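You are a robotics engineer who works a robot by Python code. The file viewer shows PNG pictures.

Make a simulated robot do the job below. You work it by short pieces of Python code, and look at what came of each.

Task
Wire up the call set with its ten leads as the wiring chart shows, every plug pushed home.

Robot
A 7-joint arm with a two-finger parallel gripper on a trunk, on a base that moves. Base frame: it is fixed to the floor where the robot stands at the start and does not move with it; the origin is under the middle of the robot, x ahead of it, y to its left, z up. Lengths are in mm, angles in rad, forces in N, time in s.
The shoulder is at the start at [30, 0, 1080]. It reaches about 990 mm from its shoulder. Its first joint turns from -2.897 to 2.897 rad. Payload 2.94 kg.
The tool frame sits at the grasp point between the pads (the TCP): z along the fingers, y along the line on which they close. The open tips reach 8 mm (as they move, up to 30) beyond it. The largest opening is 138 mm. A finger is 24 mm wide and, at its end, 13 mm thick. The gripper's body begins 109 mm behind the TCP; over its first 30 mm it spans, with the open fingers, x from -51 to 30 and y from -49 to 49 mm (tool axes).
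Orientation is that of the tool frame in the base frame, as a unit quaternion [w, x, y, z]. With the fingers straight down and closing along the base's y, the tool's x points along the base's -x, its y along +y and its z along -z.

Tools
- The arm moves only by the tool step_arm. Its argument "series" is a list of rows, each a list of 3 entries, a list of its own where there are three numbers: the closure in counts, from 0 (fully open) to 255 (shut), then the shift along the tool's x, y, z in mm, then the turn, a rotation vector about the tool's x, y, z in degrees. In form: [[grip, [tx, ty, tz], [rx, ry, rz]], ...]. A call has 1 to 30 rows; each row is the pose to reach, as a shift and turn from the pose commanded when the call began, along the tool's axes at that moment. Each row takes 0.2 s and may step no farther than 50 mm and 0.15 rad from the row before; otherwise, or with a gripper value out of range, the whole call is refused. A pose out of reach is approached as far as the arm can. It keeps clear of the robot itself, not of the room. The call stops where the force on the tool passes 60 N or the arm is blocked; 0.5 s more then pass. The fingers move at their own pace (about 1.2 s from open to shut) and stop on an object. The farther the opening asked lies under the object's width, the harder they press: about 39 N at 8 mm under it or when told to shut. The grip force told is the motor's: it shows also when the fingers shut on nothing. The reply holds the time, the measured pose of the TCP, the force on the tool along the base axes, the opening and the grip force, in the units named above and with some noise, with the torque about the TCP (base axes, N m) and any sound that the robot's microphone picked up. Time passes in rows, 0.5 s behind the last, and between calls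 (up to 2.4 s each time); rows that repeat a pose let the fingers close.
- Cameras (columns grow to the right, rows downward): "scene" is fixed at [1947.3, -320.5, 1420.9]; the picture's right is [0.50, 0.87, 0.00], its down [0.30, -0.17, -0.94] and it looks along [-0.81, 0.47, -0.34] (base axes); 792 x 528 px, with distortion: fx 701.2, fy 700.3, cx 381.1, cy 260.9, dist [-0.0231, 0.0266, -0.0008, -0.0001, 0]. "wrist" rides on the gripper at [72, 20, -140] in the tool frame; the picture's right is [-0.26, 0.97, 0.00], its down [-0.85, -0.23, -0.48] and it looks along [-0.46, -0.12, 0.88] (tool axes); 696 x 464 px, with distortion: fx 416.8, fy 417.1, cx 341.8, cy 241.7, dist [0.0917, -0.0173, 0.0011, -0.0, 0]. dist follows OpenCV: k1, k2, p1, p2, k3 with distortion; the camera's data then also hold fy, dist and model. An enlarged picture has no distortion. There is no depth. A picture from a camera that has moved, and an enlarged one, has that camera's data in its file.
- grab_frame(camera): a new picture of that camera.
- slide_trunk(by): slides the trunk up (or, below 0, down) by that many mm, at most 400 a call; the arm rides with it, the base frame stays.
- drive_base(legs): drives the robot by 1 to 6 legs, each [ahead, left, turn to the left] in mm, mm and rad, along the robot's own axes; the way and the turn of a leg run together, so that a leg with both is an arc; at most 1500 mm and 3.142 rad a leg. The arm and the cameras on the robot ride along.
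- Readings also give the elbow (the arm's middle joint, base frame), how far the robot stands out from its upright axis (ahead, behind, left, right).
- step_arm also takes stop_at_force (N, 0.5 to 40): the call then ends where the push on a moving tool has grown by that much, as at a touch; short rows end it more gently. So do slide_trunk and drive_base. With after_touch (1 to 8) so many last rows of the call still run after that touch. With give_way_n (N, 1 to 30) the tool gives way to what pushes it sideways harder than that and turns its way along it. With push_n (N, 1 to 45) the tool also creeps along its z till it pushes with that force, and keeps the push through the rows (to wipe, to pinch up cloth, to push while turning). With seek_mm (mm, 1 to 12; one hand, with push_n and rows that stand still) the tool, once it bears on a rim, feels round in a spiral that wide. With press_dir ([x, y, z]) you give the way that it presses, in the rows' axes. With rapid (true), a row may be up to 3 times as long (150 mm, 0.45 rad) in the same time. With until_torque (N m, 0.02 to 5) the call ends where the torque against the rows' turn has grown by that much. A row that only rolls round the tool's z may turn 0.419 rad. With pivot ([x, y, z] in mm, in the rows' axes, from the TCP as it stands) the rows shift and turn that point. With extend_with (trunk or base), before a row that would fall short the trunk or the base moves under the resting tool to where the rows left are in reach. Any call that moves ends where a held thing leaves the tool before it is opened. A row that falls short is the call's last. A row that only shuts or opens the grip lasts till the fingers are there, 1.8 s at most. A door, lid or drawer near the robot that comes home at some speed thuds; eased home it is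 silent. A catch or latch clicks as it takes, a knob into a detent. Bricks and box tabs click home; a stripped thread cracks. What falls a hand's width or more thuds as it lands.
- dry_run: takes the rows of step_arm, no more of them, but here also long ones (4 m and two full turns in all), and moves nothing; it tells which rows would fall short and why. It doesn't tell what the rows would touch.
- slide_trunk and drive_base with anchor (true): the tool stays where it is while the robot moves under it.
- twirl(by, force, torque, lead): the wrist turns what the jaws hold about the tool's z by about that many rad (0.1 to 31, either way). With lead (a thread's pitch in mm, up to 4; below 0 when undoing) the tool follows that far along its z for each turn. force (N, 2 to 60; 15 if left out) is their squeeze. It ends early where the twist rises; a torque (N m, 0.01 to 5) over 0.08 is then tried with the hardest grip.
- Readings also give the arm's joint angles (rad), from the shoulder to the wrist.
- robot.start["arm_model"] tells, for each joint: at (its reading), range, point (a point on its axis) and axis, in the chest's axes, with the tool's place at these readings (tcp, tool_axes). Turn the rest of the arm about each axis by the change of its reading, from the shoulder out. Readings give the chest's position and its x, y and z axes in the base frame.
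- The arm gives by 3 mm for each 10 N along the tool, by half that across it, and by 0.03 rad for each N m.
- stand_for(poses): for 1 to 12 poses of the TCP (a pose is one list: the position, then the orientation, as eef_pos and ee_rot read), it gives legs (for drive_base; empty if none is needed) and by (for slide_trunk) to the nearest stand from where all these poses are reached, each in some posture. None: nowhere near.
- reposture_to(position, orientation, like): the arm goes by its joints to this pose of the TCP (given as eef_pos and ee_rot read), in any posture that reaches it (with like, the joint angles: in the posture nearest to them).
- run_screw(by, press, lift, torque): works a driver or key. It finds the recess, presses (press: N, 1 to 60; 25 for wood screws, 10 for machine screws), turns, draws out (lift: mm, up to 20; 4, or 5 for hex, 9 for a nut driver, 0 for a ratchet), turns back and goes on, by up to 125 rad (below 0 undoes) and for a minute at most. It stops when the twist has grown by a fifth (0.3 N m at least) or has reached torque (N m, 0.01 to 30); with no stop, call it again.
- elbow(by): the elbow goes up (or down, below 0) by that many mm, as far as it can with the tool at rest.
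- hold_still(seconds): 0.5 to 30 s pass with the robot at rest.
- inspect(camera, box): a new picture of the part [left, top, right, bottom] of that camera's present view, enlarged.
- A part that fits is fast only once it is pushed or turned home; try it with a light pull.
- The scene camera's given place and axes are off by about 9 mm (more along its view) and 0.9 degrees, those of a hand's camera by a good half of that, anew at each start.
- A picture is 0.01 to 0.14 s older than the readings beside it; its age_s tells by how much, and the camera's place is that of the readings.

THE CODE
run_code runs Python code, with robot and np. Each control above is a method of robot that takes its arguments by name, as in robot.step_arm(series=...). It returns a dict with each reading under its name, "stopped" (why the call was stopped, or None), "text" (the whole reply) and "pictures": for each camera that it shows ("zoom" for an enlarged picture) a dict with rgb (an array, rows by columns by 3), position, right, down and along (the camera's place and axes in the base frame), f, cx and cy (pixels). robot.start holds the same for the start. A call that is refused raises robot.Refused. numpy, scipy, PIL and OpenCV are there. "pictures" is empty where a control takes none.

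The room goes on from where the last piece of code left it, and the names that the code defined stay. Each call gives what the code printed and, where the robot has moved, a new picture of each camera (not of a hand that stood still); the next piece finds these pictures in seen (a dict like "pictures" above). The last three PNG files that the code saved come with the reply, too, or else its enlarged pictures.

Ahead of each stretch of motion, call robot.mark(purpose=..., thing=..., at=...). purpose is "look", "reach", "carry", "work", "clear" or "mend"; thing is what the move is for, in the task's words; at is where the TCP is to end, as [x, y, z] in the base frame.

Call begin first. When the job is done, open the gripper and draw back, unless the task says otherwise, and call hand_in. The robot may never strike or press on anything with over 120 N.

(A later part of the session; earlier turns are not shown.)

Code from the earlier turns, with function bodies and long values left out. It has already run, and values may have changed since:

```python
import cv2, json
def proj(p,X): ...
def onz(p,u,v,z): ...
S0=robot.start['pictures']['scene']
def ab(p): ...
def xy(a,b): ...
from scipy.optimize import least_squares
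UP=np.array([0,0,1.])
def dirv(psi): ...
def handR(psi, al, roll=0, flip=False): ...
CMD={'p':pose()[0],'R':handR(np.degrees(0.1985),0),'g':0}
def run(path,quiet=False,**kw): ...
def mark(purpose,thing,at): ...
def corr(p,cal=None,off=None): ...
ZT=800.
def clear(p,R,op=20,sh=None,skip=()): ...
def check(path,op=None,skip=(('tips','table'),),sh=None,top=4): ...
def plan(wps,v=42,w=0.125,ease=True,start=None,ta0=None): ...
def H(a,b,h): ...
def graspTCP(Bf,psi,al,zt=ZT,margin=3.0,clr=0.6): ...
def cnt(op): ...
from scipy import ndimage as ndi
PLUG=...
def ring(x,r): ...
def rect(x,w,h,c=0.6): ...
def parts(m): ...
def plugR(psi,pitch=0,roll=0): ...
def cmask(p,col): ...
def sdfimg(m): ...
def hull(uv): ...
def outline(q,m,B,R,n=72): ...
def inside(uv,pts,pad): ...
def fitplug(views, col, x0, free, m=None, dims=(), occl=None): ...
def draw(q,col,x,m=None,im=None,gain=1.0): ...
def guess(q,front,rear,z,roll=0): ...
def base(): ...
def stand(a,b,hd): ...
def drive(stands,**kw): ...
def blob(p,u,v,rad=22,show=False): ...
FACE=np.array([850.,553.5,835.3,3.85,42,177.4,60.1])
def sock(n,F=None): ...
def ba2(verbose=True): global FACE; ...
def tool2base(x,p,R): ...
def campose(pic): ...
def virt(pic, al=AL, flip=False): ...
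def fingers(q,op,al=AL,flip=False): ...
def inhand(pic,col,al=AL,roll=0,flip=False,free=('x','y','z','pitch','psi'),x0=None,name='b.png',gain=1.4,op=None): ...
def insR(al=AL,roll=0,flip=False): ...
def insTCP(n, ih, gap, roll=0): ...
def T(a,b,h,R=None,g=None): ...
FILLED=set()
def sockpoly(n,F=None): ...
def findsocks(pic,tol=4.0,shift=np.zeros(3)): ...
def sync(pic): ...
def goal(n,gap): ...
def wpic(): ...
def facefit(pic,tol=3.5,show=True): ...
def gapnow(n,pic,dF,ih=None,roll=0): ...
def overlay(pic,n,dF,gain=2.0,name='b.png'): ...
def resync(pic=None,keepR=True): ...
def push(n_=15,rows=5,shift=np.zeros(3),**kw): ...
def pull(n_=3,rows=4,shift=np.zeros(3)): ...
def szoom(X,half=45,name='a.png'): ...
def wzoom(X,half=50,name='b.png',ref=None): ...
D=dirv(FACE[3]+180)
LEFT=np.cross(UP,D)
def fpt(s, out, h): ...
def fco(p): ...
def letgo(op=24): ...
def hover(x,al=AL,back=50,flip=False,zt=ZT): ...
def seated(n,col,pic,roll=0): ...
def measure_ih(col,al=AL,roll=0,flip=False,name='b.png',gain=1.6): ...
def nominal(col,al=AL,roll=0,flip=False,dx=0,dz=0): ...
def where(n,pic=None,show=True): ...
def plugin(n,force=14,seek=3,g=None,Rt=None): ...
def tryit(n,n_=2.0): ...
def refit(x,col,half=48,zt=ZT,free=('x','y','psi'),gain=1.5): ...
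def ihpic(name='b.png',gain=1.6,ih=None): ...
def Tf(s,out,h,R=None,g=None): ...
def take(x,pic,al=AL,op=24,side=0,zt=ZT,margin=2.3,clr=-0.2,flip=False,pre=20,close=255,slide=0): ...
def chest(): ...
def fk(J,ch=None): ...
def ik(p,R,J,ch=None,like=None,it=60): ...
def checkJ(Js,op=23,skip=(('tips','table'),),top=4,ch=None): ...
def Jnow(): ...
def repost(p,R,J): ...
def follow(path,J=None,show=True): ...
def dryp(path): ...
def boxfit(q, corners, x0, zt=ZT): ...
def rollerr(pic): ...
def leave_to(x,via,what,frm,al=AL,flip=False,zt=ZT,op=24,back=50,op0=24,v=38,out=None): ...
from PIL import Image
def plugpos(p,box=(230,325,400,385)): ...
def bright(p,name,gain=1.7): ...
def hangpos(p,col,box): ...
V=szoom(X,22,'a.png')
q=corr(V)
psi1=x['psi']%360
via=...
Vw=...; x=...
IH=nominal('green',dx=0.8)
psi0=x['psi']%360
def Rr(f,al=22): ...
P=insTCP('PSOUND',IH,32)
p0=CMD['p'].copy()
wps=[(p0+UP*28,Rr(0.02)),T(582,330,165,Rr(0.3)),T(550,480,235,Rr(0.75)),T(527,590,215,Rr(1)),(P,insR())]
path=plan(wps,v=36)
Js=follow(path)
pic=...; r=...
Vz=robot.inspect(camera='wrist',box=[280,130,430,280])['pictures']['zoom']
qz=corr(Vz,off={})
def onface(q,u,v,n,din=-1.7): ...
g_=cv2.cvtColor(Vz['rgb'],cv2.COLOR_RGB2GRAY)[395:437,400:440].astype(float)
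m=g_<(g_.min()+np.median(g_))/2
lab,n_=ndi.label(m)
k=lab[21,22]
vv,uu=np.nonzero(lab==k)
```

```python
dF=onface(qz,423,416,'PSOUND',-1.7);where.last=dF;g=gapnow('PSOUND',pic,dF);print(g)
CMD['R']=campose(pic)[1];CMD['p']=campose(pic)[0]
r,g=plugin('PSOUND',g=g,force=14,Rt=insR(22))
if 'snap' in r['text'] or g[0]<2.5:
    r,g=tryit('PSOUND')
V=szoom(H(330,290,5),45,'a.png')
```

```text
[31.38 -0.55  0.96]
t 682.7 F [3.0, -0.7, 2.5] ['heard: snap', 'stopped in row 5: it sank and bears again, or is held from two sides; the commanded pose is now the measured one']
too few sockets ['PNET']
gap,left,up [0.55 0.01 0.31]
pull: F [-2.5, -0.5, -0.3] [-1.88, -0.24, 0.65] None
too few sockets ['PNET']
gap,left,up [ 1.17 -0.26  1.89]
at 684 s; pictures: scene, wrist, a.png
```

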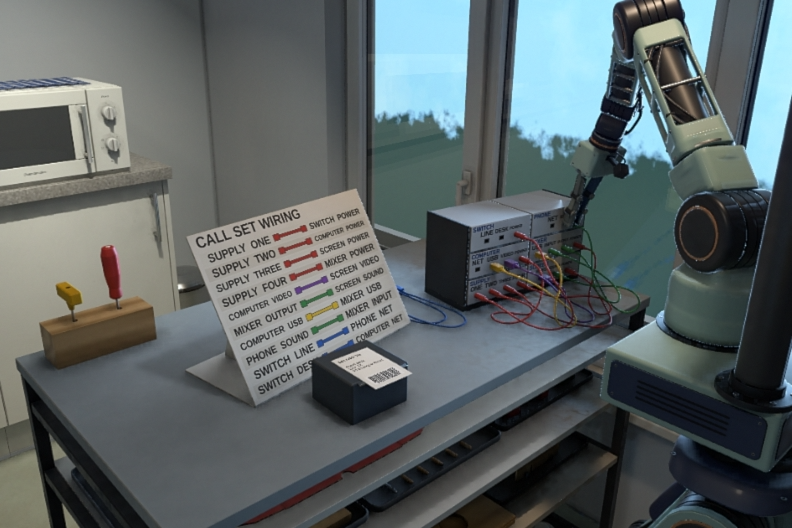

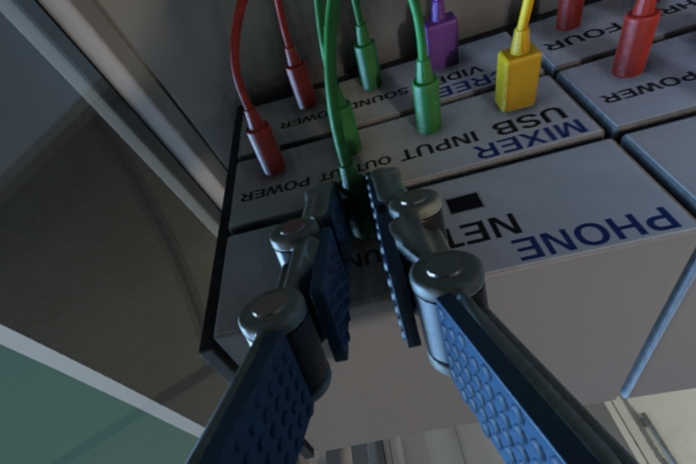

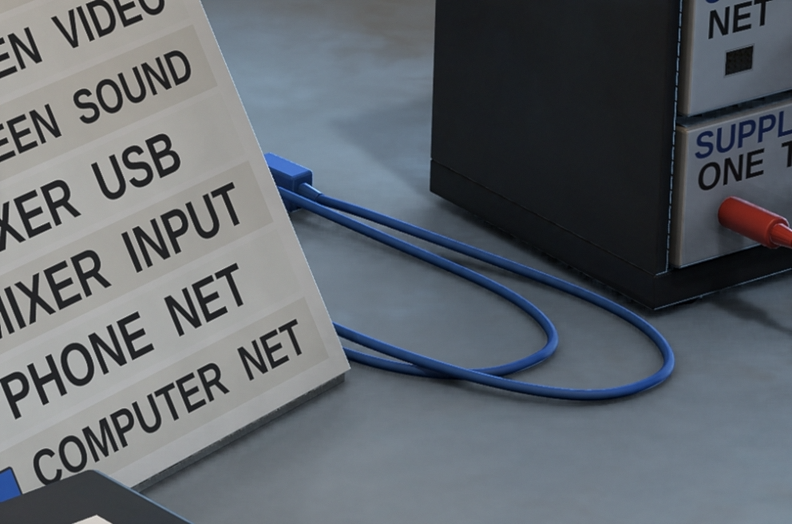

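```python
FILLED.add('PSOUND')
PLUG['blue']=dict(round=False,w=14,h=11.8,L=25.3,tip=12,tw=11,th=7.5,rl=10,r0=3.7,r1=2.5)
c=xy(183.7,303);x=dict(x=c[0],y=c[1],z=807,psi=187.3,pitch=0,roll=90)
for al in (16,19,22):
  for psi in (187.3,182,177):
    R=handR(psi,al);G=graspTCP([x['x'],x['y'],0],psi,al,ZT,2.3,-0.2)
    print(al,psi,end=' ');check([(G+UP*35,R,cnt(22)),(G,R,cnt(22))],top=4)
```

```text
16 187.3 2 rows, reach 694 [(('body', 'set'), 6, 1), (('neck', 'set'), 19, 1), (('fingers', 'table'), 26, 1), (('fingers', 'set'), 35, 0)]
16 182 2 rows, reach 694 [(('body', 'set'), 15, 1), (('fingers', 'table'), 26, 1), (('cam', 'chart'), 27, 1), (('neck', 'set'), 28, 1)]
16 177 2 rows, reach 695 [(('cam', 'chart'), 14, 1), (('body', 'set'), 23, 0), (('fingers', 'table'), 26, 1), (('body', 'chart'), 27, 1)]
19 187.3 2 rows, reach 679 [(('body', 'set'), 6, 1), (('neck', 'set'), 18, 1), (('fingers', 'table'), 25, 1), (('fingers', 'set'), 29, 0)]
19 182 2 rows, reach 680 [(('body', 'set'), 15, 0), (('fingers', 'table'), 25, 1), (('cam', 'chart'), 26, 1), (('neck', 'set'), 28, 1)]
19 177 2 rows, reach 681 [(('cam', 'chart'), 13, 1), (('body', 'set'), 23, 1), (('body', 'chart'), 24, 1), (('fingers', 'table'), 25, 1)]
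22 187.3 2 rows, reach 665 [(('body', 'set'), 5, 1), (('neck', 'set'), 17, 1), (('fingers', 'set'), 23, 0), (('fingers', 'table'), 24, 1)]
22 182 2 rows, reach 666 [(('body', 'set'), 15, 0), (('fingers', 'table'), 24, 1), (('cam', 'chart'), 25, 1), (('fingers', 'set'), 26, 0)]
22 177 2 rows, reach 667 [(('cam', 'chart'), 12, 1), (('body', 'chart'), 21, 1), (('body', 'set'), 23, 1), (('fingers', 'table'), 24, 1)]
at 684 s; pictures: none, as the robot has not moved
```

```python
PH=181.5;R=handR(PH,22);G=graspTCP([x['x'],x['y'],0],PH,22,ZT,2.3,-0.2);hv=G+UP*42+LEFT*3
pic=resync();p=CMD['p'].copy();CMD['R']=campose(pic)[1]
wps=[(p-CMD['R'][:,2]*26-D*8,),T(490,560,262),T(400,390,268,handR(183,22)),T(300,292,225,R),T(232,290,135,R),(hv,R,cnt(22))]
path=plan(wps,v=40,start=(p,CMD['R'],cnt(24)));Js=follow(path+[(G,R,cnt(22))]);check(path,top=6)
if dryp(path+[(G,R,cnt(22))]) and Js[:,5].min()>0.15:
    best=min(min(d for d,n,o in clear(pp,RR,23,None,())[0] if o in('set','chart')) for pp,RR,gg in path[2:]);print(best)
    if best>12:
        mark('clear','plug in PHONE SOUND',wps[0][0]);run([(p,CMD['R'],cnt(24))],quiet=True)
        mark('reach','blue lead, first plug',G);r=run(path)
        Vw=wzoom(np.array([x['x'],x['y'],807])-dirv(187)*13,60,None);bright(Vw,'b.png',1.4)
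```

```text
J end [-0.11  1.25 -0.46  0.92  0.57  0.68 -0.17] J6 range 0.68 0.92 J7 -1.1 -0.16 J5 0.46 0.7 max step 0.11 err 0.0
[(('tips', 'set'), 11, 0), (('body', 'set'), 16, 19), (('fingers', 'set'), 18, 0), (('cam', 'chart'), 24, 19)]
19 rows, reach 663 [(('tips', 'set'), 11, 0), (('fingers', 'set'), 18, 0), (('body', 'set'), 19, 18), (('body', 'chart'), 29, 16), (('cam', 'chart'), 30, 18), (('fingers', 'chart'), 38, 15)]
dry: every row is in reach
18.052769114829438
t 688.6 pos [659.9, 433.0, 872.4] q [0.002, 0.982, 0.013, -0.187] F [-0.6, -0.1, -0.3] open 20.1 gf 0.0 stop None
   J [-0.127, 1.182, -0.476, 0.946, 0.557, 0.735, -0.157] base [1445.9, 528.2, -2.93] chest z 1145.4 elbow [1087.3, 421.8, 1254.5]
   extra {"joints allow a turn about the tool's z of": [3.316, -3.316]}
   rows 19 resid [ 3.   -2.22 -1.15] [ 0.07 -0.44  0.01]
at 689 s; pictures: scene, wrist, b.png
```

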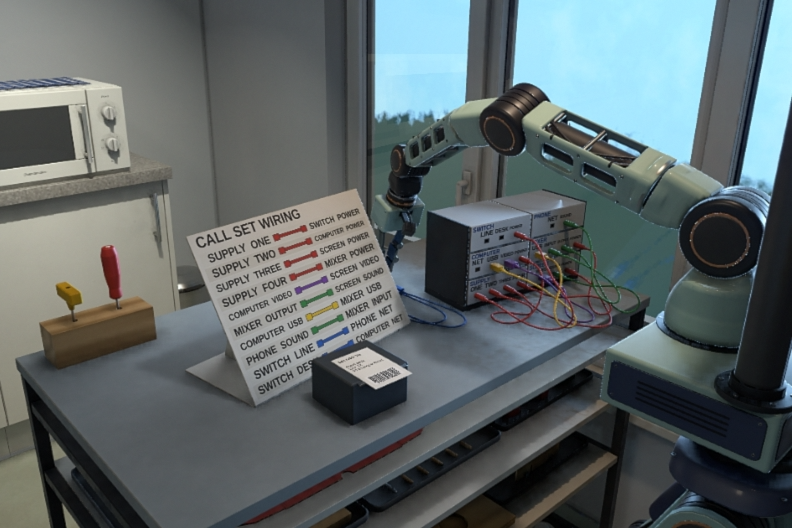

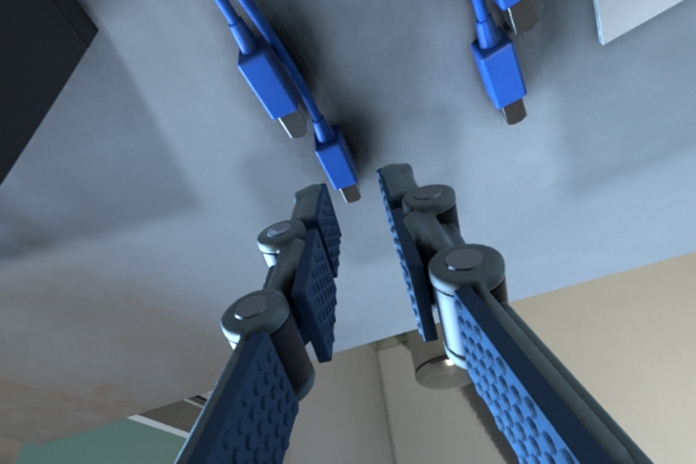

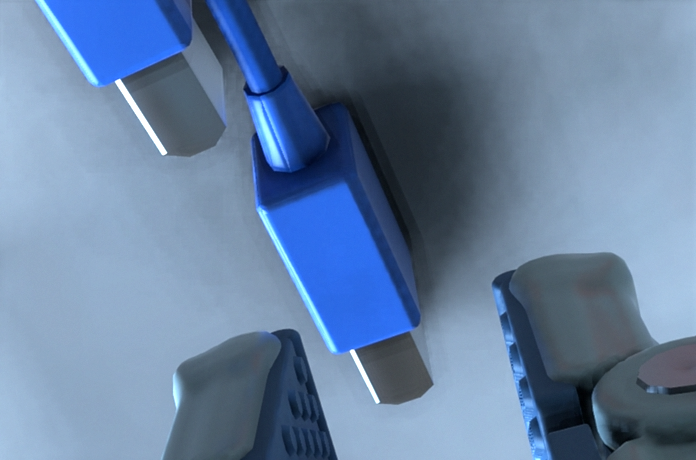

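```python
q=corr(Vw,off={})
c={(1,-1,1):(255,207),(1,1,1):(351,175),(0,-1,1):(333,357),(0,1,1):(423,324),(1,-1,0):(251,137),(1,1,0):(346,101)}
v=boxfit(q,c,x);print(ab(v[:2]))
x=dict(x=v[0],y=v[1],z=800+v[5]/2,psi=v[2]%360,pitch=0,roll=90)
x2,m2=fitplug([q],'blue',x,['x','y','psi'],dims=('L','w','h'))
Image.fromarray(draw(q,'blue',x2,gain=1.4)).save('b.png')
print('A tip',[ab(onz(q,*uv,812.5)).round(1) for uv in [(165,155),(215,143)]])
# socket size from the last scene zoom
Vs=szoom(sock('DESK')+LEFT*20,14,'a.png')
```

```text
x,y,psi,L,width,height [632.91 439.21 187.76  24.69  11.94  14.03] rms 1.6
[184.65 304.48]
blue {'x': 632.2, 'y': 439.5, 'z': 807.0, 'psi': 186.3, 'pitch': 0.0, 'roll': 90.0} {'L': 26.2, 'w': 13.9, 'h': 12.2} median err 0.09, inliers 97%
A tip [array([219.8, 314.9]), array([218.7, 309.3])]
at 689 s; pictures: b.png, a.png
```

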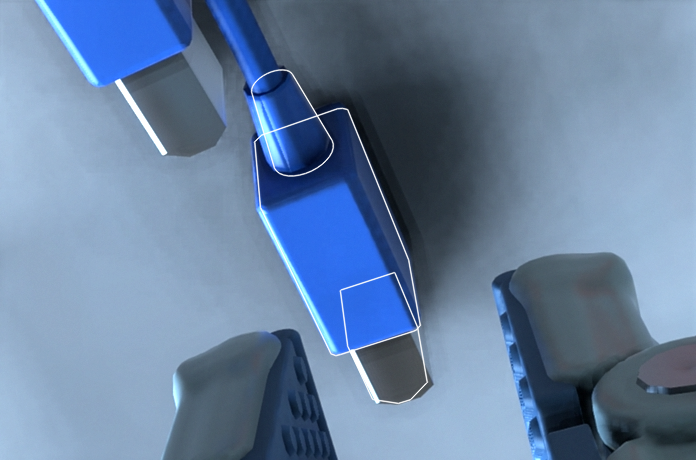

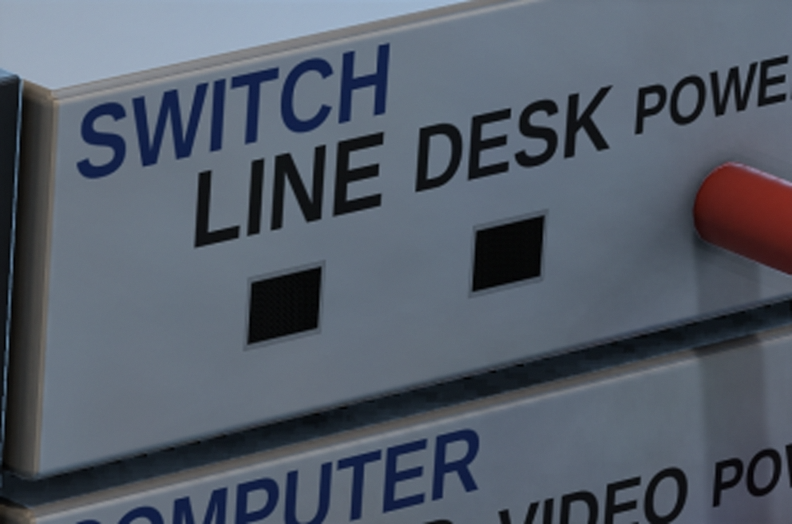

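```python
PLUG['blue']=dict(round=False,w=14,h=12,L=25.5,tip=12,tw=11.7,th=8,rl=10,r0=3.7,r1=2.5)
Bf=np.array([632.6,439.35,0]);cen=Bf-dirv(187)*15;Bv=cen+dirv(PH)*15
xv=dict(x=Bv[0],y=Bv[1],z=807,psi=PH,pitch=0,roll=90)
G=graspTCP(Bv,PH,22,ZT,2.3,-0.2);check([(G,handR(PH,22),cnt(22))])
CMD['R']=campose(Vw)[1]
r=take(xv,Vw,op=22,pre=20); IH=nominal('blue',roll=90,dx=0.8)
ihpic('b.png')
```

```text
1 rows, reach 665 [(('body', 'set'), 13, 0), (('fingers', 'set'), 23, 0), (('fingers', 'table'), 24, 0), (('neck', 'set'), 26, 0)]
down [ 0.78 -0.23  0.95] [0.4, -0.2, -0.5] 20.1
gripped: opening 12.1 force [0.17, 0.12, 0.15]
at 691 s; pictures: scene, wrist, b.png
```

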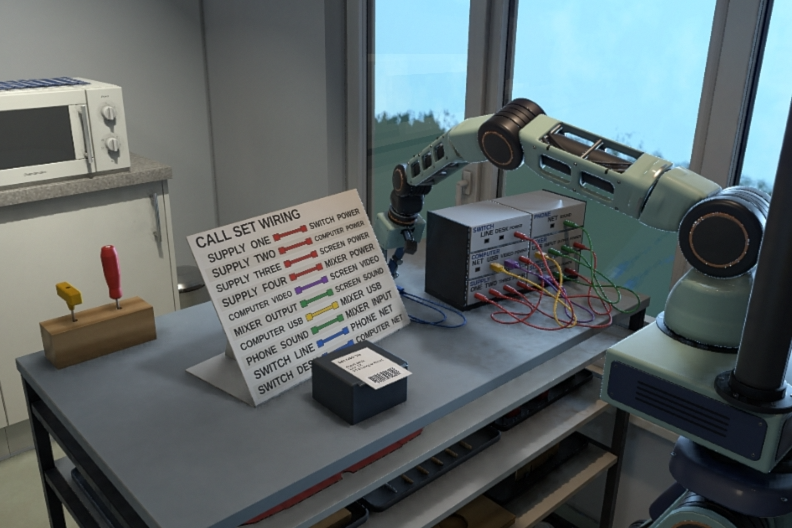

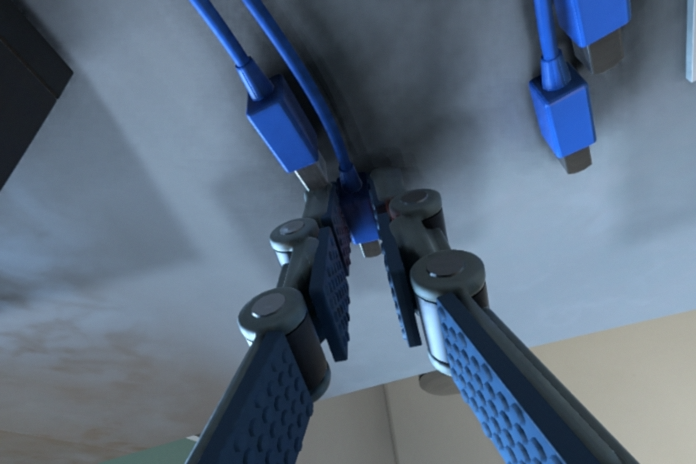

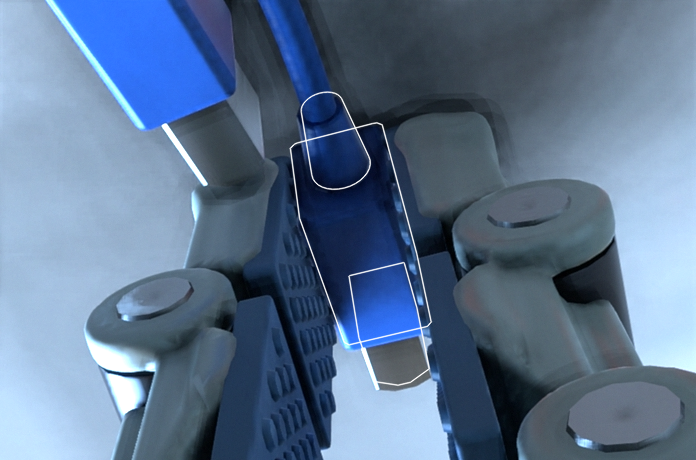

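```python
IH=nominal('blue',roll=90,dx=1.6)
psi0=PH
p0=CMD['p'].copy();print(ab(p0))
wps=[(p0+UP*30+LEFT*3,),T(208,292,130,Rr(0.3,24)),T(208,287,260,Rr(1,33)),T(205,278,380,Rr(1,44)),T(212,266,480,Rr(1,51)),T(260,268,522,Rr(1,50)),T(335,272,526,Rr(1,45))]
path=plan(wps,v=28,ta0=5);Js=follow(path);check(path);print(len(path))
P=insTCP('DESK',IH,30,roll=-90)
if dryp(path) and Js[:,5].min()>0.15:
    mark('carry','blue lead, first plug to SWITCH DESK',P);r=run(path)
    last=[]
    for i in range(25):
        p=robot.grab_frame(camera='scene')['pictures']['scene'];last.append(hangpos(p,'blue',(385,268,480,292)))
        if len(last)>=4 and None not in last[-4:] and np.ptp(np.array(last[-4:]),axis=0).max()<=2: break
    print(last);V=szoom(H(340,280,40),50,'a.png');ihpic('b.png')
```

```text
[208.63 301.87]
J end [-0.59  0.22 -0.78  1.43  0.19  0.77 -0.06] J6 range 0.6 0.77 J7 -0.22 -0.06 J5 0.19 0.56 max step 0.07 err 0.0
[(('body', 'set'), 13, 0), (('fingers', 'set'), 24, 0), (('neck', 'set'), 26, 0), (('cam', 'chart'), 27, 0)]
27 rows, reach 665 [(('body', 'set'), 13, 0), (('fingers', 'set'), 24, 0), (('neck', 'set'), 26, 0), (('cam', 'chart'), 27, 0)]
27
dry: every row is in reach
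t 696.8 pos [786.4, 436.5, 1324.6] q [0.013, 0.922, 0.031, -0.385] F [0.1, -0.2, -1.2] open 12.1 gf 38.8 stop None
   J [-0.571, 0.215, -0.752, 1.443, 0.178, 0.752, -0.045] base [1445.8, 528.2, -2.93] chest z 1147.4 elbow [1331.0, 467.8, 1492.4]
   extra {"joints allow a turn about the tool's z of": [3.491, -3.142]}
   rows 27 resid [-0.31 -0.8  -1.4 ] [-0.03  0.33 -0.05]
[(404, 291), (408, 291), (411, 291), (412, 291), (414, 291), (416, 291), (417, 291), (418, 291), (418, 291)]
at 701 s; pictures: scene, wrist, a.png, b.png
```

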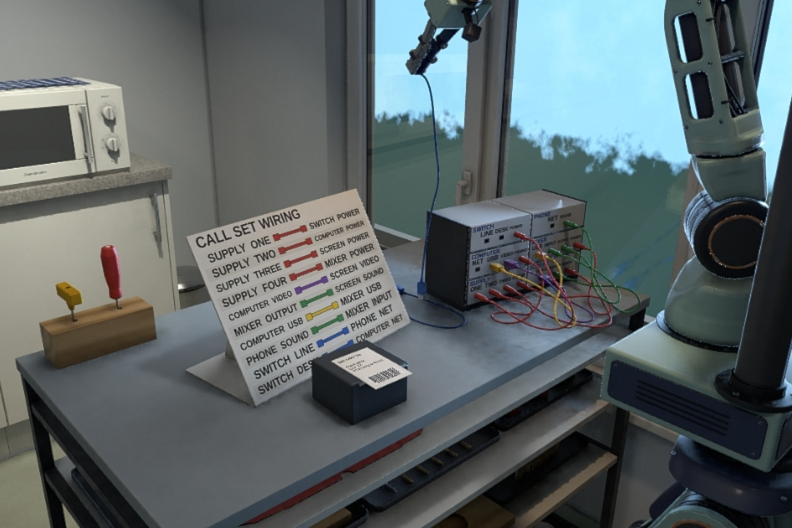

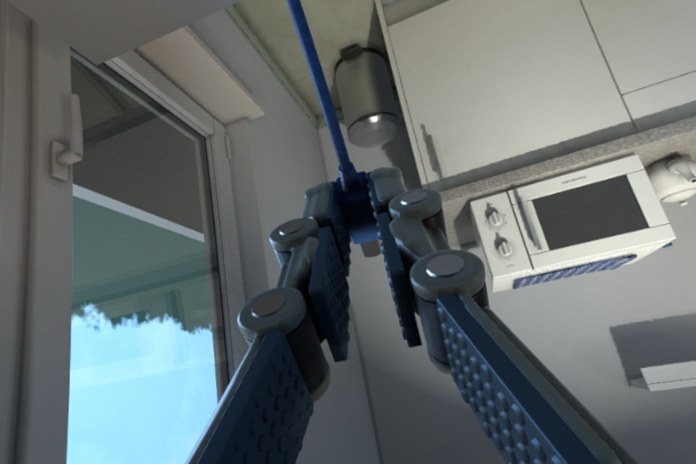

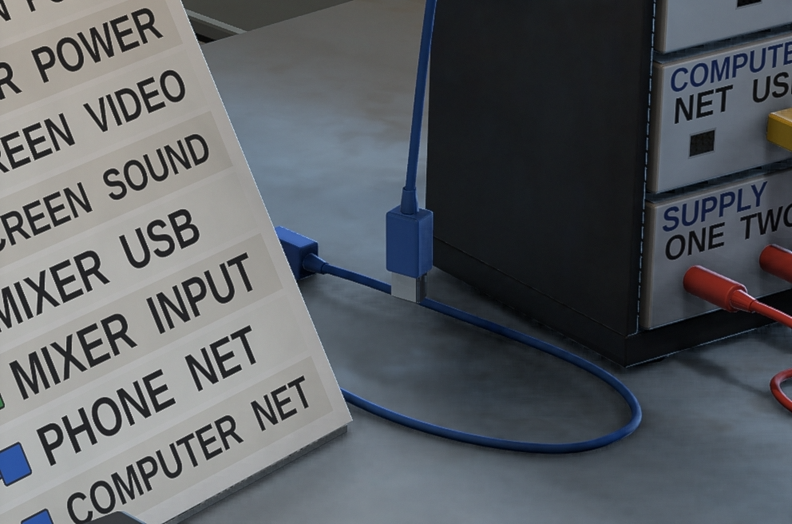

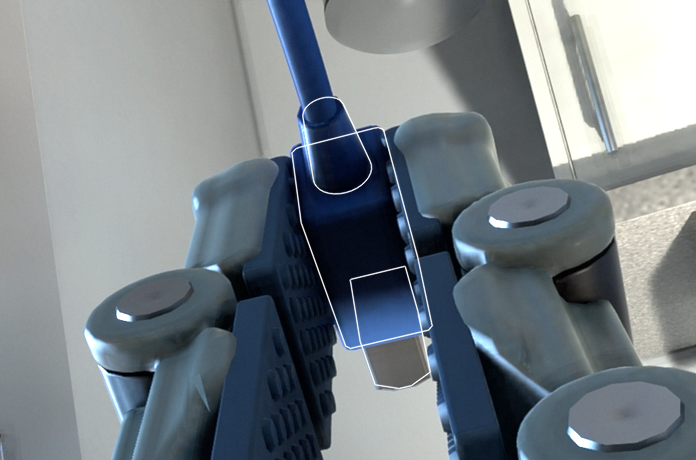

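```python
V=robot.inspect(camera='scene',box=[400,272,445,302])['pictures']['zoom'];bright(V,'a.png',1.8)
print(V['f'],V['rgb'].shape)
for h in (20,30,40,50): 
    X=onz(corr(S0),421,298,ZT+h);print(h,ab(X).round(),V['f']/np.linalg.norm(X-S0['position']))
```

```text
10659.0 (524, 792, 3)
20 [330. 294.] 6.974120151725346
30 [347. 278.] 7.091759659165612
40 [363. 261.] 7.213435871490062
50 [379. 245.] 7.3393601860457505
at 701 s; pictures: a.png
```

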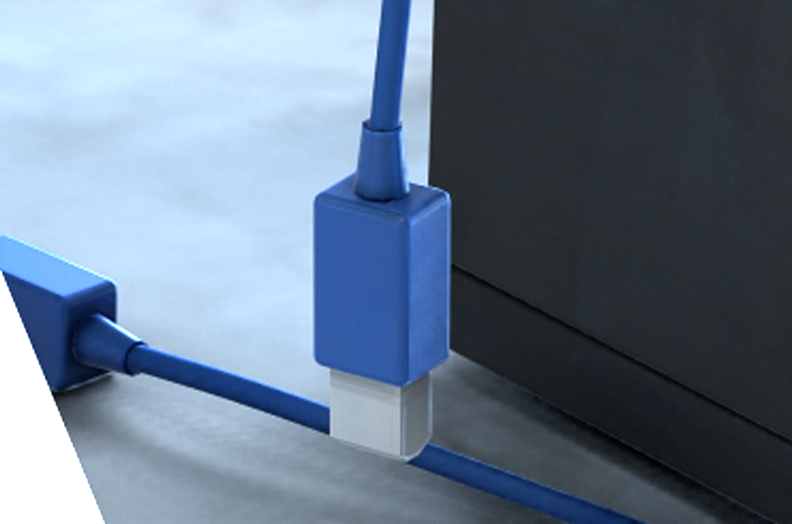

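```python
IH=nominal('blue',roll=90,dx=1.8)
pic=resync();CMD['R']=campose(pic)[1]
P=insTCP('DESK',IH,30,roll=-90);print(ab(P),P[2]-ZT)
Rf=lambda al,ro: handR(FACE[3]+180,al,ro)
wps=[T(425,235,530,Rf(38,0)),T(478,160,515,Rf(30,0)),T(488,175,490,Rf(26,0)),T(491,240,460,Rf(24,0)),T(495,335,395,Rf(22,0)),T(502,395,305,Rf(22,-28)),T(498,408,215,Rf(22,-68)),(P,insR(22,-90))]
path=plan(wps,v=28,w=0.12,ta0=6);Js=follow(path);check(path);print(len(path));dryp(path);print(Js[::3])
Pe=insTCP('DESK',IH,0,roll=-90);check([(Pe,insR(22,-90),255)],op=12)
```

```text
[483.78 397.58] 156.05453094060158
J end [-1.03  1.51 -0.98  1.89 -0.71  0.71  0.99] J6 range 0.45 1.13 J7 -0.18 0.99 J5 -0.76 0.17 max step 0.16 err 0.0001
[(('tips', 'set'), 34, 34), (('fingers', 'set'), 42, 34), (('body', 'set'), 67, 31), (('fore', 'parcel'), 86, 34)]
35 rows, reach 574 [(('tips', 'set'), 34, 34), (('fingers', 'set'), 42, 34), (('body', 'set'), 67, 31), (('arm', 'parcel'), 86, 34)]
35
dry: every row is in reach
[[-0.58  0.2  -0.75  1.46  0.17  0.75 -0.04]
 [-0.66  0.12 -0.77  1.51  0.05  0.8   0.05]
 [-0.8  -0.03 -0.72  1.58 -0.18  0.96  0.27]
 [-0.88 -0.05 -0.61  1.59 -0.25  1.11  0.45]
 [-0.81 -0.06 -0.71  1.69 -0.15  1.08  0.27]
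 [-0.72 -0.03 -0.84  1.77 -0.04  1.    0.03]
 [-0.64  0.05 -0.94  1.87  0.06  0.86 -0.18]
 [-0.75  0.15 -0.97  2.02 -0.38  0.65  0.14]
 [-0.93  0.48 -1.09  2.13 -0.69  0.5   0.53]
 [-1.03  0.96 -1.12  2.13 -0.76  0.45  0.8 ]
 [-1.04  1.35 -1.04  2.01 -0.74  0.58  0.96]
 [-1.03  1.5  -0.99  1.9  -0.71  0.7   0.99]]
1 rows, reach 495 [(('tips', 'set'), 4, 0), (('fingers', 'set'), 12, 0), (('body', 'set'), 52, 0), (('arm', 'parcel'), 89, 0)]
at 701 s; pictures: scene, wrist
```

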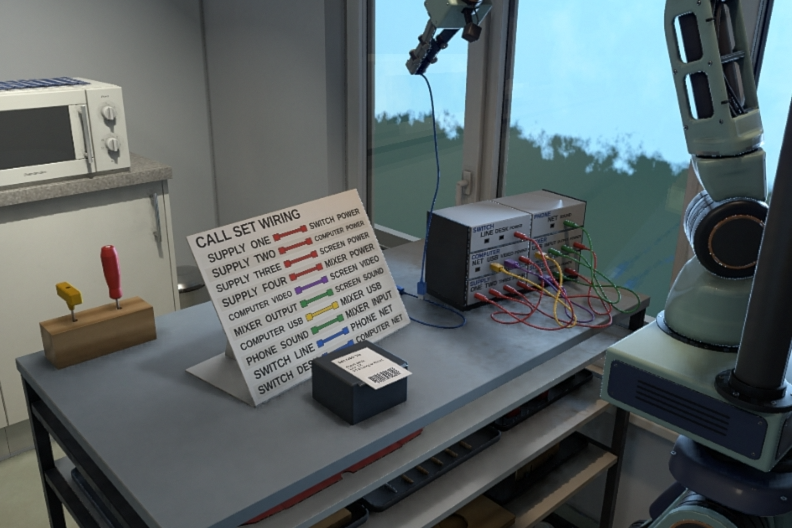

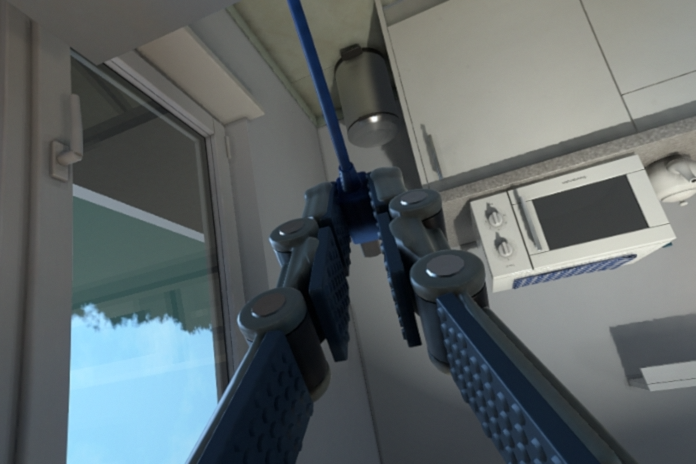

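```python
for v_ in (31,32,33,34,35,36):
    path=plan(wps,v=v_,w=0.14,ta0=5)
    if len(path)<=30: break
print(v_,len(path))
if dryp(path):
    r=run(path);pic=wpic();print(rollerr(pic))
    g,pic=where('DESK',pic)
    V=szoom(H(540,230,5),40,'a.png')
```

```text
32 30
dry: every row is in reach
t 707.2 pos [908.6, 588.7, 958.9] q [-0.687, 0.691, 0.16, -0.156] F [-0.8, -0.7, -0.9] open 12.9 gf 38.3 stop None
   J [-1.059, 1.531, -1.021, 1.902, -0.641, 0.679, 0.92] base [1445.9, 528.2, -2.93] chest z 1144.6 elbow [1281.3, 187.5, 1145.1]
   extra {"joints allow a turn about the tool's z of": [2.793, -4.363]}
   rows 30 resid [ 1.08 -1.27  2.85] [-0.24 -0.39 -0.08]
[-0.34 -0.38 -0.04]
too few sockets ['CNET']
gap,left,up [27.72  2.01  2.36]
at 707 s; pictures: scene, wrist, a.png
```

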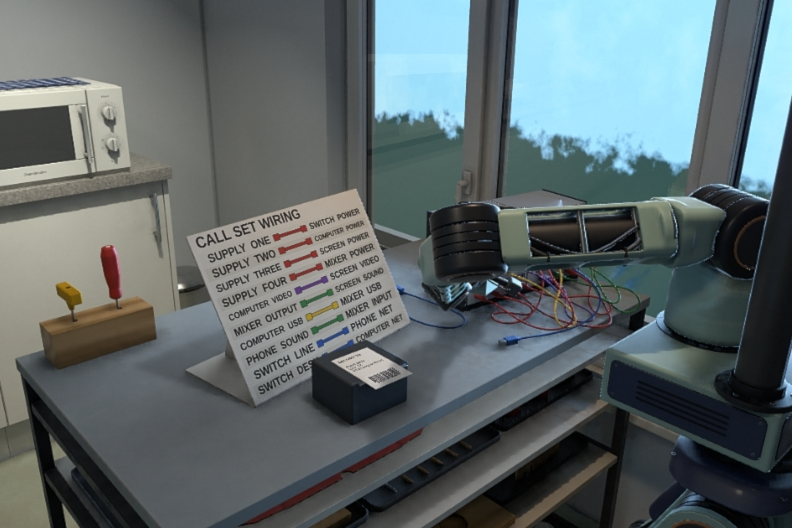

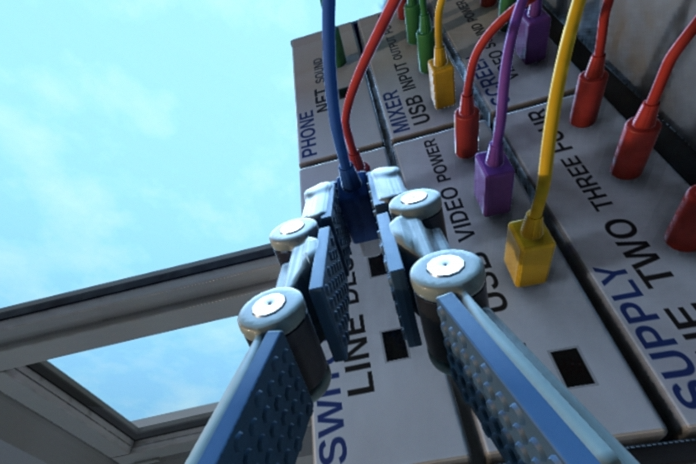

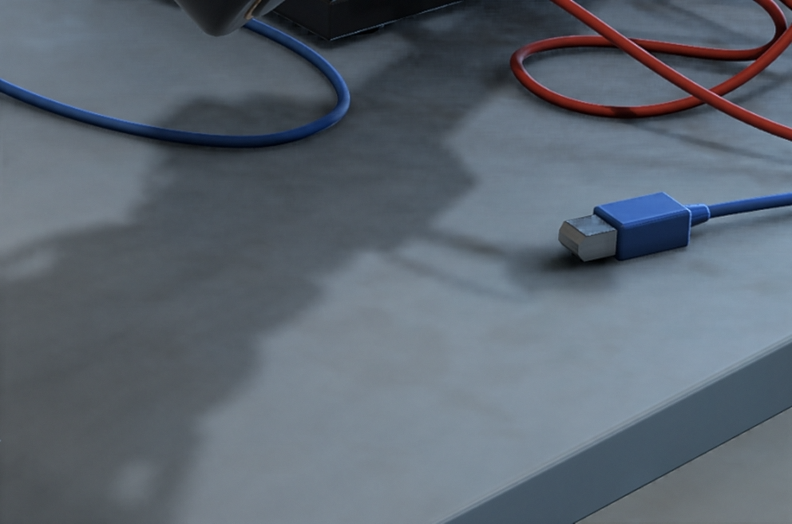

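```python
Vz=robot.inspect(camera='wrist',box=[290,215,470,375])['pictures']['zoom'];qz=corr(Vz,off={})
im=np.clip(Vz['rgb'].astype(float)*1.4,0,255).astype(np.uint8).copy()
dF0=D*-1.5+UP*-0.6
def rect(im,q,n,dF,w=13.3,h=9.5,col=(0,255,0)):
    pts=proj(q,np.array([sock(n)+dF+LEFT*a*w/2+UP*b*h/2 for a,b in((1,1),(1,-1),(-1,-1),(-1,1))]));cv2.polylines(im,[np.round(pts*16).astype(np.int32)],True,col,1,cv2.LINE_AA,4);return pts
for n in('DESK','LINE'): print(n,rect(im,qz,n,dF0).round())
Image.fromarray(im).save('a.png')
Vc=robot.inspect(camera='wrist',box=[515,325,635,405])['pictures']['zoom'];qc=corr(Vc,off={})
im=np.clip(Vc['rgb'].astype(float)*1.4,0,255).astype(np.uint8).copy();print(rect(im,qc,'CNET',dF0).round());Image.fromarray(im).save('c.png')
ihpic('b.png')
```

```text
DESK [[332. 180.]
 [390. 167.]
 [375. 103.]
 [320. 116.]]
LINE [[378. 424.]
 [445. 411.]
 [426. 325.]
 [362. 339.]]
[[341. 362.]
 [503. 332.]
 [400. 132.]
 [249. 161.]]
Traceback (most recent call last):
  File "code163", line 10, in <module>
    ihpic('b.png')
    ~~~~~^^^^^^^^^
  File "code78", line 5, in ihpic
    Image.fromarray(draw(virt(V,ih['al'],ih['flip']),ih['col'],ih,gain=gain)).save(name);return V
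                    ~~~~^^^^^^^^^^^^^^^^^^^^^^^^^^^^^^^^^^^^^^^^^^^^^^^^^^^^
  File "code56", line 68, in draw
    for X in parts(m): cv2.polylines(im,[(hull(proj(q,B+X@R.T))*16).astype(np.int32)],True,(255,255,255),1,cv2.LINE_AA,4)
             ~~~~~^^^
  File "code56", line 17, in parts
    body=np.vstack([rect(0,m['w']-1,m['h']-1),rect(-.5,m['w'],m['h']),rect(-m['L']+.5,m['w'],m['h']),rect(-m['L'],m['w']-1,m['h']-1)]);tip=np.vstack([rect(0,m['tw'],m['th'],.1),rect(m['tip']-2,m['tw'],m['th'],.1),rect(m['tip'],m['tw'],m['th']/4,.1)])
                    ~~~~^^^^^^^^^^^^^^^^^^^^^
TypeError: rect() missing 1 required positional argument: 'dF'
at 707 s; pictures: a.png, c.png
```

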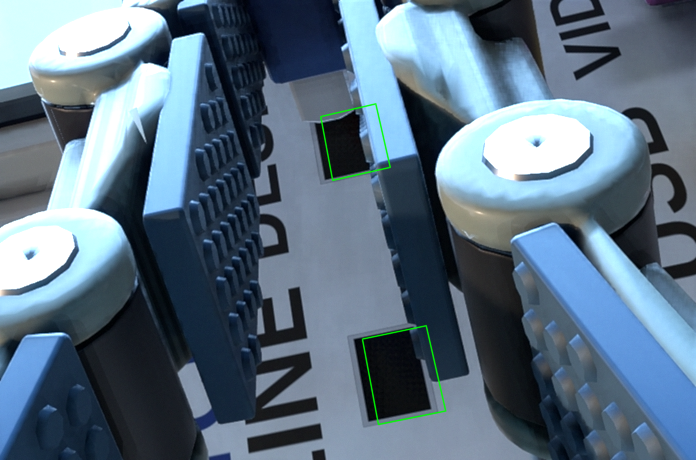

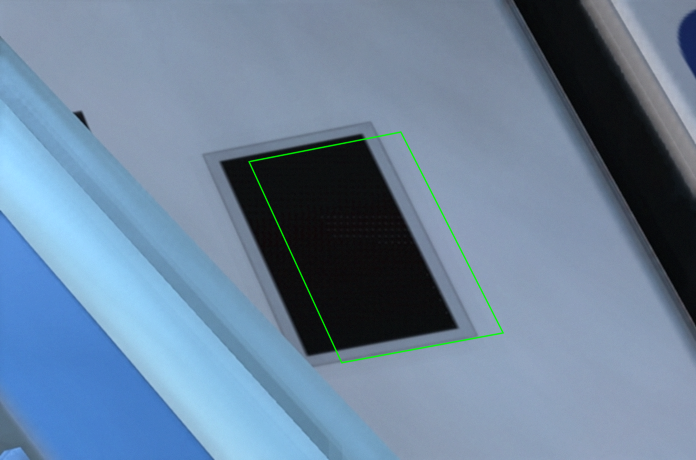

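```python
sockrect=rect
def rect(x,w,h,c=0.6): return np.array([[x,sy*(w/2-a),sz*(h/2-b)] for sy in(-1,1) for sz in(-1,1) for a,b in((0,c),(c,0))])
def cornerfit(obs,prior=1.5):
    # obs: list of (camera, socket, left sign, up sign, (u,v))
    def f(v):
        dF=D*v[0]+LEFT*v[1]+UP*v[2];o=[]
        for q,n,a,b,uv in obs:
            X=sock(n)+dF+LEFT*a*v[3]/2+UP*b*v[4]/2
            o.append((proj(q,X)-uv)/(q['f']/np.linalg.norm(X-q['position']))/0.15)
        return np.concatenate(o+[[(v[0]+1.2)/prior,(v[3]-12.8)/0.3,(v[4]-8.8)/0.3]])
    s=least_squares(f,[-1,0,0,13,9]);print('in,left,up,w,h',s.x,'rms mm',(np.sqrt((s.fun[:-3]**2).mean())*0.15).round(2));return D*s.x[0]+LEFT*s.x[1]+UP*s.x[2]
obs=[(qc,'CNET',1,1,(307,355)),(qc,'CNET',1,-1,(459,328)),(qc,'CNET',-1,-1,(363,134)),(qc,'CNET',-1,1,(220,161)),
     (qz,'LINE',1,1,(370,421)),(qz,'LINE',1,-1,(432,409)),(qz,'LINE',-1,1,(354,339)),(qz,'DESK',1,1,(326,180))]
dF=cornerfit(obs);print(gapnow('DESK',pic,dF))
dF2=cornerfit(obs[4:]);print(gapnow('DESK',pic,dF2))
ihpic('b.png')
```

```text
in,left,up,w,h [-0.07 -1.07  0.87 12.96  8.98] rms mm 0.06
[29.35  2.22  0.76]
in,left,up,w,h [-0.33 -0.95  0.86 12.93  8.87] rms mm 0.05
[29.09  2.1   0.77]
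at 707 s; pictures: b.png
```

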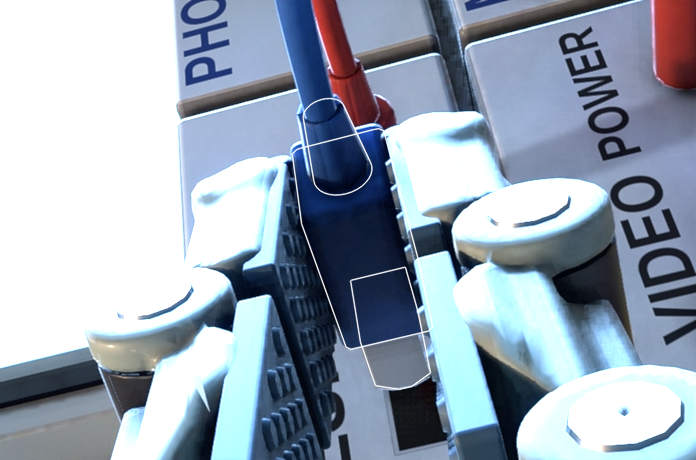

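```python
where.last=dF;g=gapnow('DESK',pic,dF)
CMD['R']=campose(pic)[1];CMD['p']=campose(pic)[0]
r,g=plugin('DESK',g=g,force=15,Rt=insR(22,-90))
if 'snap' in r['text'] or g[0]<2.5:
    r,g=tryit('DESK')
V=szoom(H(575,275,5),22,'a.png')
```

```text
t 712.7 F [2.5, -0.8, 1.0] ['heard: snap', 'stopped in row 5: it sank and bears again, or is held from two sides; the commanded pose is now the measured one']
too few sockets ['LINE']
gap,left,up [ 1.65 -0.19  0.86]
pull: F [-3.4, 1.3, 1.3] [-1.66, -0.23, 2.33] None
too few sockets ['LINE']
gap,left,up [ 1.06 -0.01  0.85]
at 714 s; pictures: scene, wrist, a.png
```

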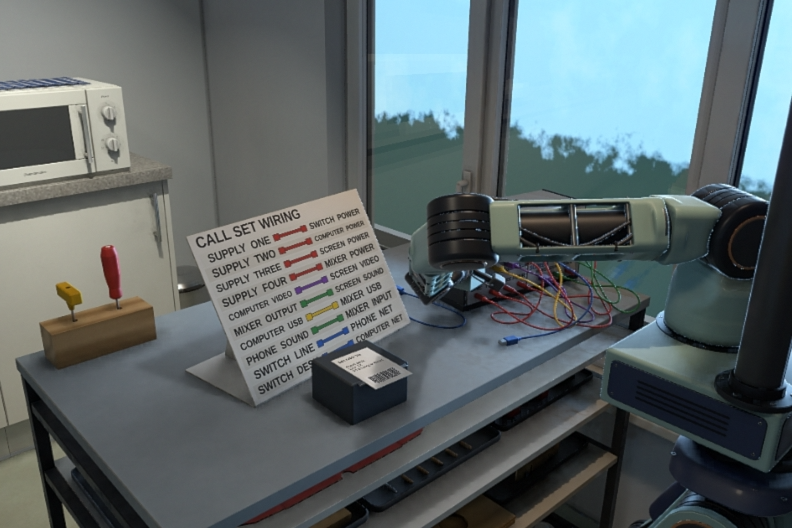

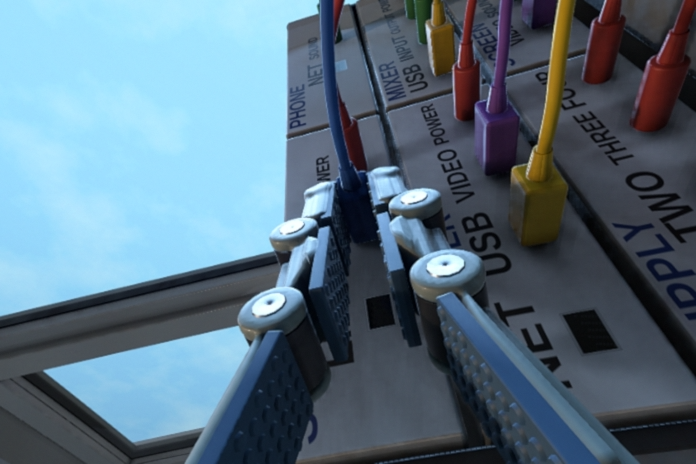

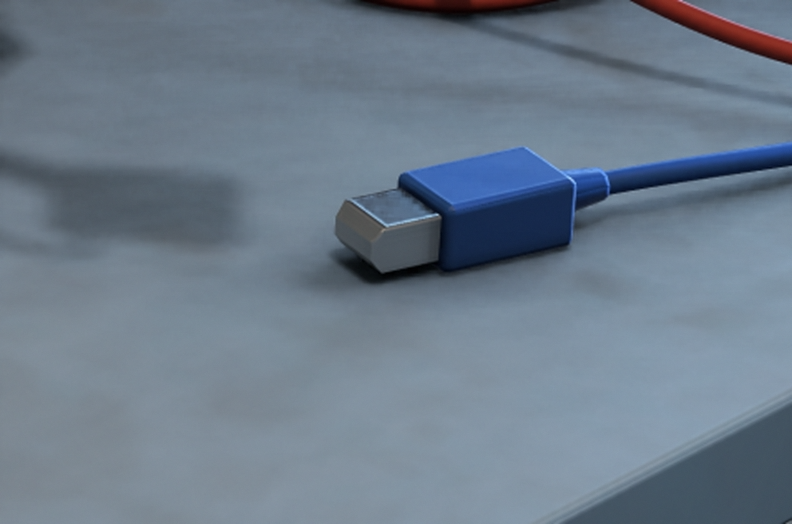

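```python
FILLED.add('DESK')
q=corr(V)
c={(0,-1,1):(399,176),(0,1,1):(445,209),(1,-1,1):(528,146),(1,1,1):(575,179),(0,1,0):(444,272),(1,1,0):(571,244)}
v=boxfit(q,c,guess(q,(422,192),(551,163),812));print(ab(v[:2]))
x=dict(x=v[0],y=v[1],z=806,psi=v[2]%360,pitch=0,roll=0)
psi1=x['psi']
hv,Rg,G=hover(x);pic=resync();p=CMD['p'].copy();print(ab(p),p[2]-ZT,ab(hv))
f=lambda t:184+(psi1-184)*t
via=[(H(492,335,172),handR(f(0.05),22,-68)),(H(525,300,165),handR(f(0.35),22,-32)),(H(553,300,130),handR(f(0.8),22,-6))]
wps=[(p-CMD['R'][:,2]*25-D*9,)]+via+[(hv,Rg,cnt(27))]
path=plan(wps,v=38,start=(p,CMD['R'],cnt(24)));Js=follow(path+[(G,Rg,cnt(27))]);check(path);dryp(path+[(G,Rg,cnt(27))]);print(Js[::2])
```

```text
x,y,psi,L,width,height [1011.76  500.98  -94.75   25.62   13.39   11.66] rms 1.0
[568.22 289.62]
[453.75 401.29] 157.64045110744485 [577.59 321.79]
J end [-0.12  0.84 -0.7   2.1  -1.88 -0.94  0.36] J6 range -1.0 0.83 J7 0.36 0.85 J5 -2.0 -0.59 max step 0.27 err 0.0001
[(('tips', 'set'), 10, 0), (('fingers', 'set'), 17, 0), (('fingers', 'table'), 25, 21), (('body', 'set'), 58, 0)]
21 rows, reach 505 [(('tips', 'set'), 10, 0), (('fingers', 'set'), 17, 0), (('body', 'set'), 58, 0), (('arm', 'parcel'), 64, 1)]
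dry: every row is in reach
[[-0.97  1.52 -1.01  1.76 -0.61  0.8   0.84]
 [-1.09  1.38 -0.99  1.89 -0.59  0.74  0.85]
 [-1.16  1.18 -1.04  2.06 -0.61  0.52  0.85]
 [-1.21  1.   -1.1   2.22 -0.66  0.29  0.83]
 [-1.23  0.84 -1.18  2.36 -0.75  0.04  0.76]
 [-1.14  0.64 -1.21  2.44 -0.89 -0.17  0.64]
 [-0.83  0.41 -1.05  2.45 -1.22 -0.26  0.61]
 [-0.54  0.39 -0.91  2.38 -1.67 -0.48  0.76]
 [-0.39  0.5  -0.88  2.27 -1.86 -0.76  0.71]
 [-0.23  0.65 -0.82  2.16 -1.96 -0.95  0.55]
 [-0.16  0.74 -0.78  2.1  -2.   -1.    0.45]]
at 714 s; pictures: scene, wrist
```

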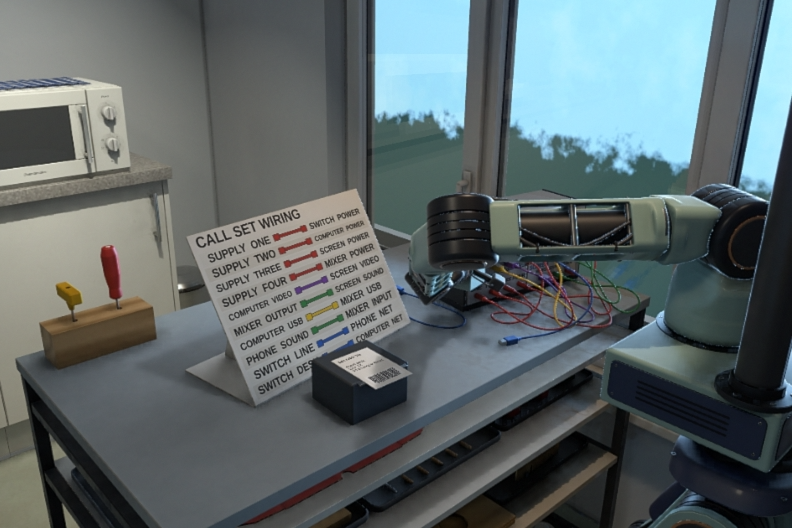

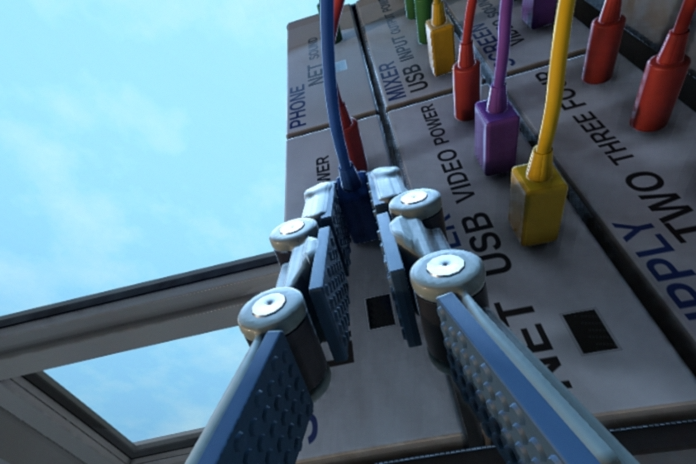

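```python
best=[]
for a1,a2,a3 in ((14,6,10),(10,0,8),(16,10,14),(8,-4,5)):
  for t1,t2,t3 in ((0.05,0.35,0.8),(0.0,0.15,0.6)):
    via=[(H(488,345,176),handR(f(t1),a1,-68)),(H(515,315,180),handR(f(t2),a2,-32)),(H(550,310,140),handR(f(t3),a3,-6))]
    wps=[(p-CMD['R'][:,2]*25-D*9,)]+via+[(hv,Rg,cnt(27))]
    path=plan(wps,v=38,start=(p,CMD['R'],cnt(24)));Js=follow(path+[(G,Rg,cnt(27))],show=False)
    cl=min(min(d for d,n,o in clear(pp,RR,23,None,())[0] if o in('set','chart')) for pp,RR,gg in path[2:])
    print(a1,a2,a3,t1,t2,t3,len(path),'J6min',Js[:,5].min().round(2),'end',Js[-1],round(cl))
```

```text
14 6 10 0.05 0.35 0.8 22 J6min 0.36 end [ 0.75  0.72  0.33  2.1   0.37  0.46 -2.11] 36
14 6 10 0.0 0.15 0.6 23 J6min 0.42 end [ 0.73  0.72  0.3   2.1   0.41  0.47 -2.15] 36
10 0 8 0.05 0.35 0.8 22 J6min 0.44 end [ 0.7   0.71  0.27  2.1   0.45  0.47 -2.18] 36
10 0 8 0.0 0.15 0.6 24 J6min 0.46 end [ 0.7   0.71  0.26  2.1   0.47  0.48 -2.19] 36
16 10 14 0.05 0.35 0.8 21 J6min 0.27 end [ 0.82  0.74  0.41  2.1   0.24  0.44 -2.  ] 36
16 10 14 0.0 0.15 0.6 23 J6min 0.34 end [ 0.78  0.73  0.36  2.1   0.32  0.45 -2.07] 36
8 -4 5 0.05 0.35 0.8 22 J6min 0.48 end [ 0.68  0.71  0.25  2.1   0.49  0.48 -2.21] 37
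8 -4 5 0.0 0.15 0.6 24 J6min 0.48 end [ 0.68  0.71  0.24  2.1   0.49  0.48 -2.21] 37
at 714 s; pictures: none, as the robot has not moved
```

```python
via=[(H(488,345,176),handR(f(0.05),12,-68)),(H(515,315,180),handR(f(0.35),3,-32)),(H(550,310,140),handR(f(0.8),9,-6))]
CMD['R']=campose(pic)[1]
r=leave_to(x,via,'blue lead, second plug','SWITCH DESK',op=27,op0=24)
if r:
    Vw=wzoom(np.array([x['x'],x['y'],806])-dirv(x['psi'])*13,50,None);q=corr(Vw,off={})
    x,_=fitplug([q],'blue',x,['x','y','psi']);Image.fromarray(draw(q,'blue',x,gain=1.3)).save('b.png')
```

```text
J end [ 0.72  0.71  0.3   2.1   0.42  0.47 -2.15] J6 range 0.4 0.83 J7 -2.15 0.84 J5 -0.61 0.42 max step 0.27 err 0.0001
[(('tips', 'set'), 10, 0), (('fingers', 'set'), 17, 0), (('fingers', 'table'), 25, 22), (('body', 'set'), 58, 0)]
dry: every row is in reach
t 719.5 pos [1016.8, 533.5, 880.3] q [0.131, 0.724, 0.663, -0.14] F [-0.3, -0.4, -0.2] open 26.6 gf 0.0 stop None
   J [0.749, 0.592, 0.3, 2.108, 0.396, 0.581, -2.11] base [1445.9, 528.2, -2.93] chest z 1144.6 elbow [1219.3, 631.7, 1424.6]
   extra {"joints allow a turn about the tool's z of": [5.76, -2.269]}
   rows 22 resid [ 2.26 -0.87 -0.23] [-0.12 -0.22 -0.24]
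blue {'x': 1011.2, 'y': 503.4, 'z': 806.0, 'psi': 267.3, 'pitch': 0.0, 'roll': 0.0} {} median err 0.22, inliers 77%
at 719 s; pictures: scene, wrist, b.png
```

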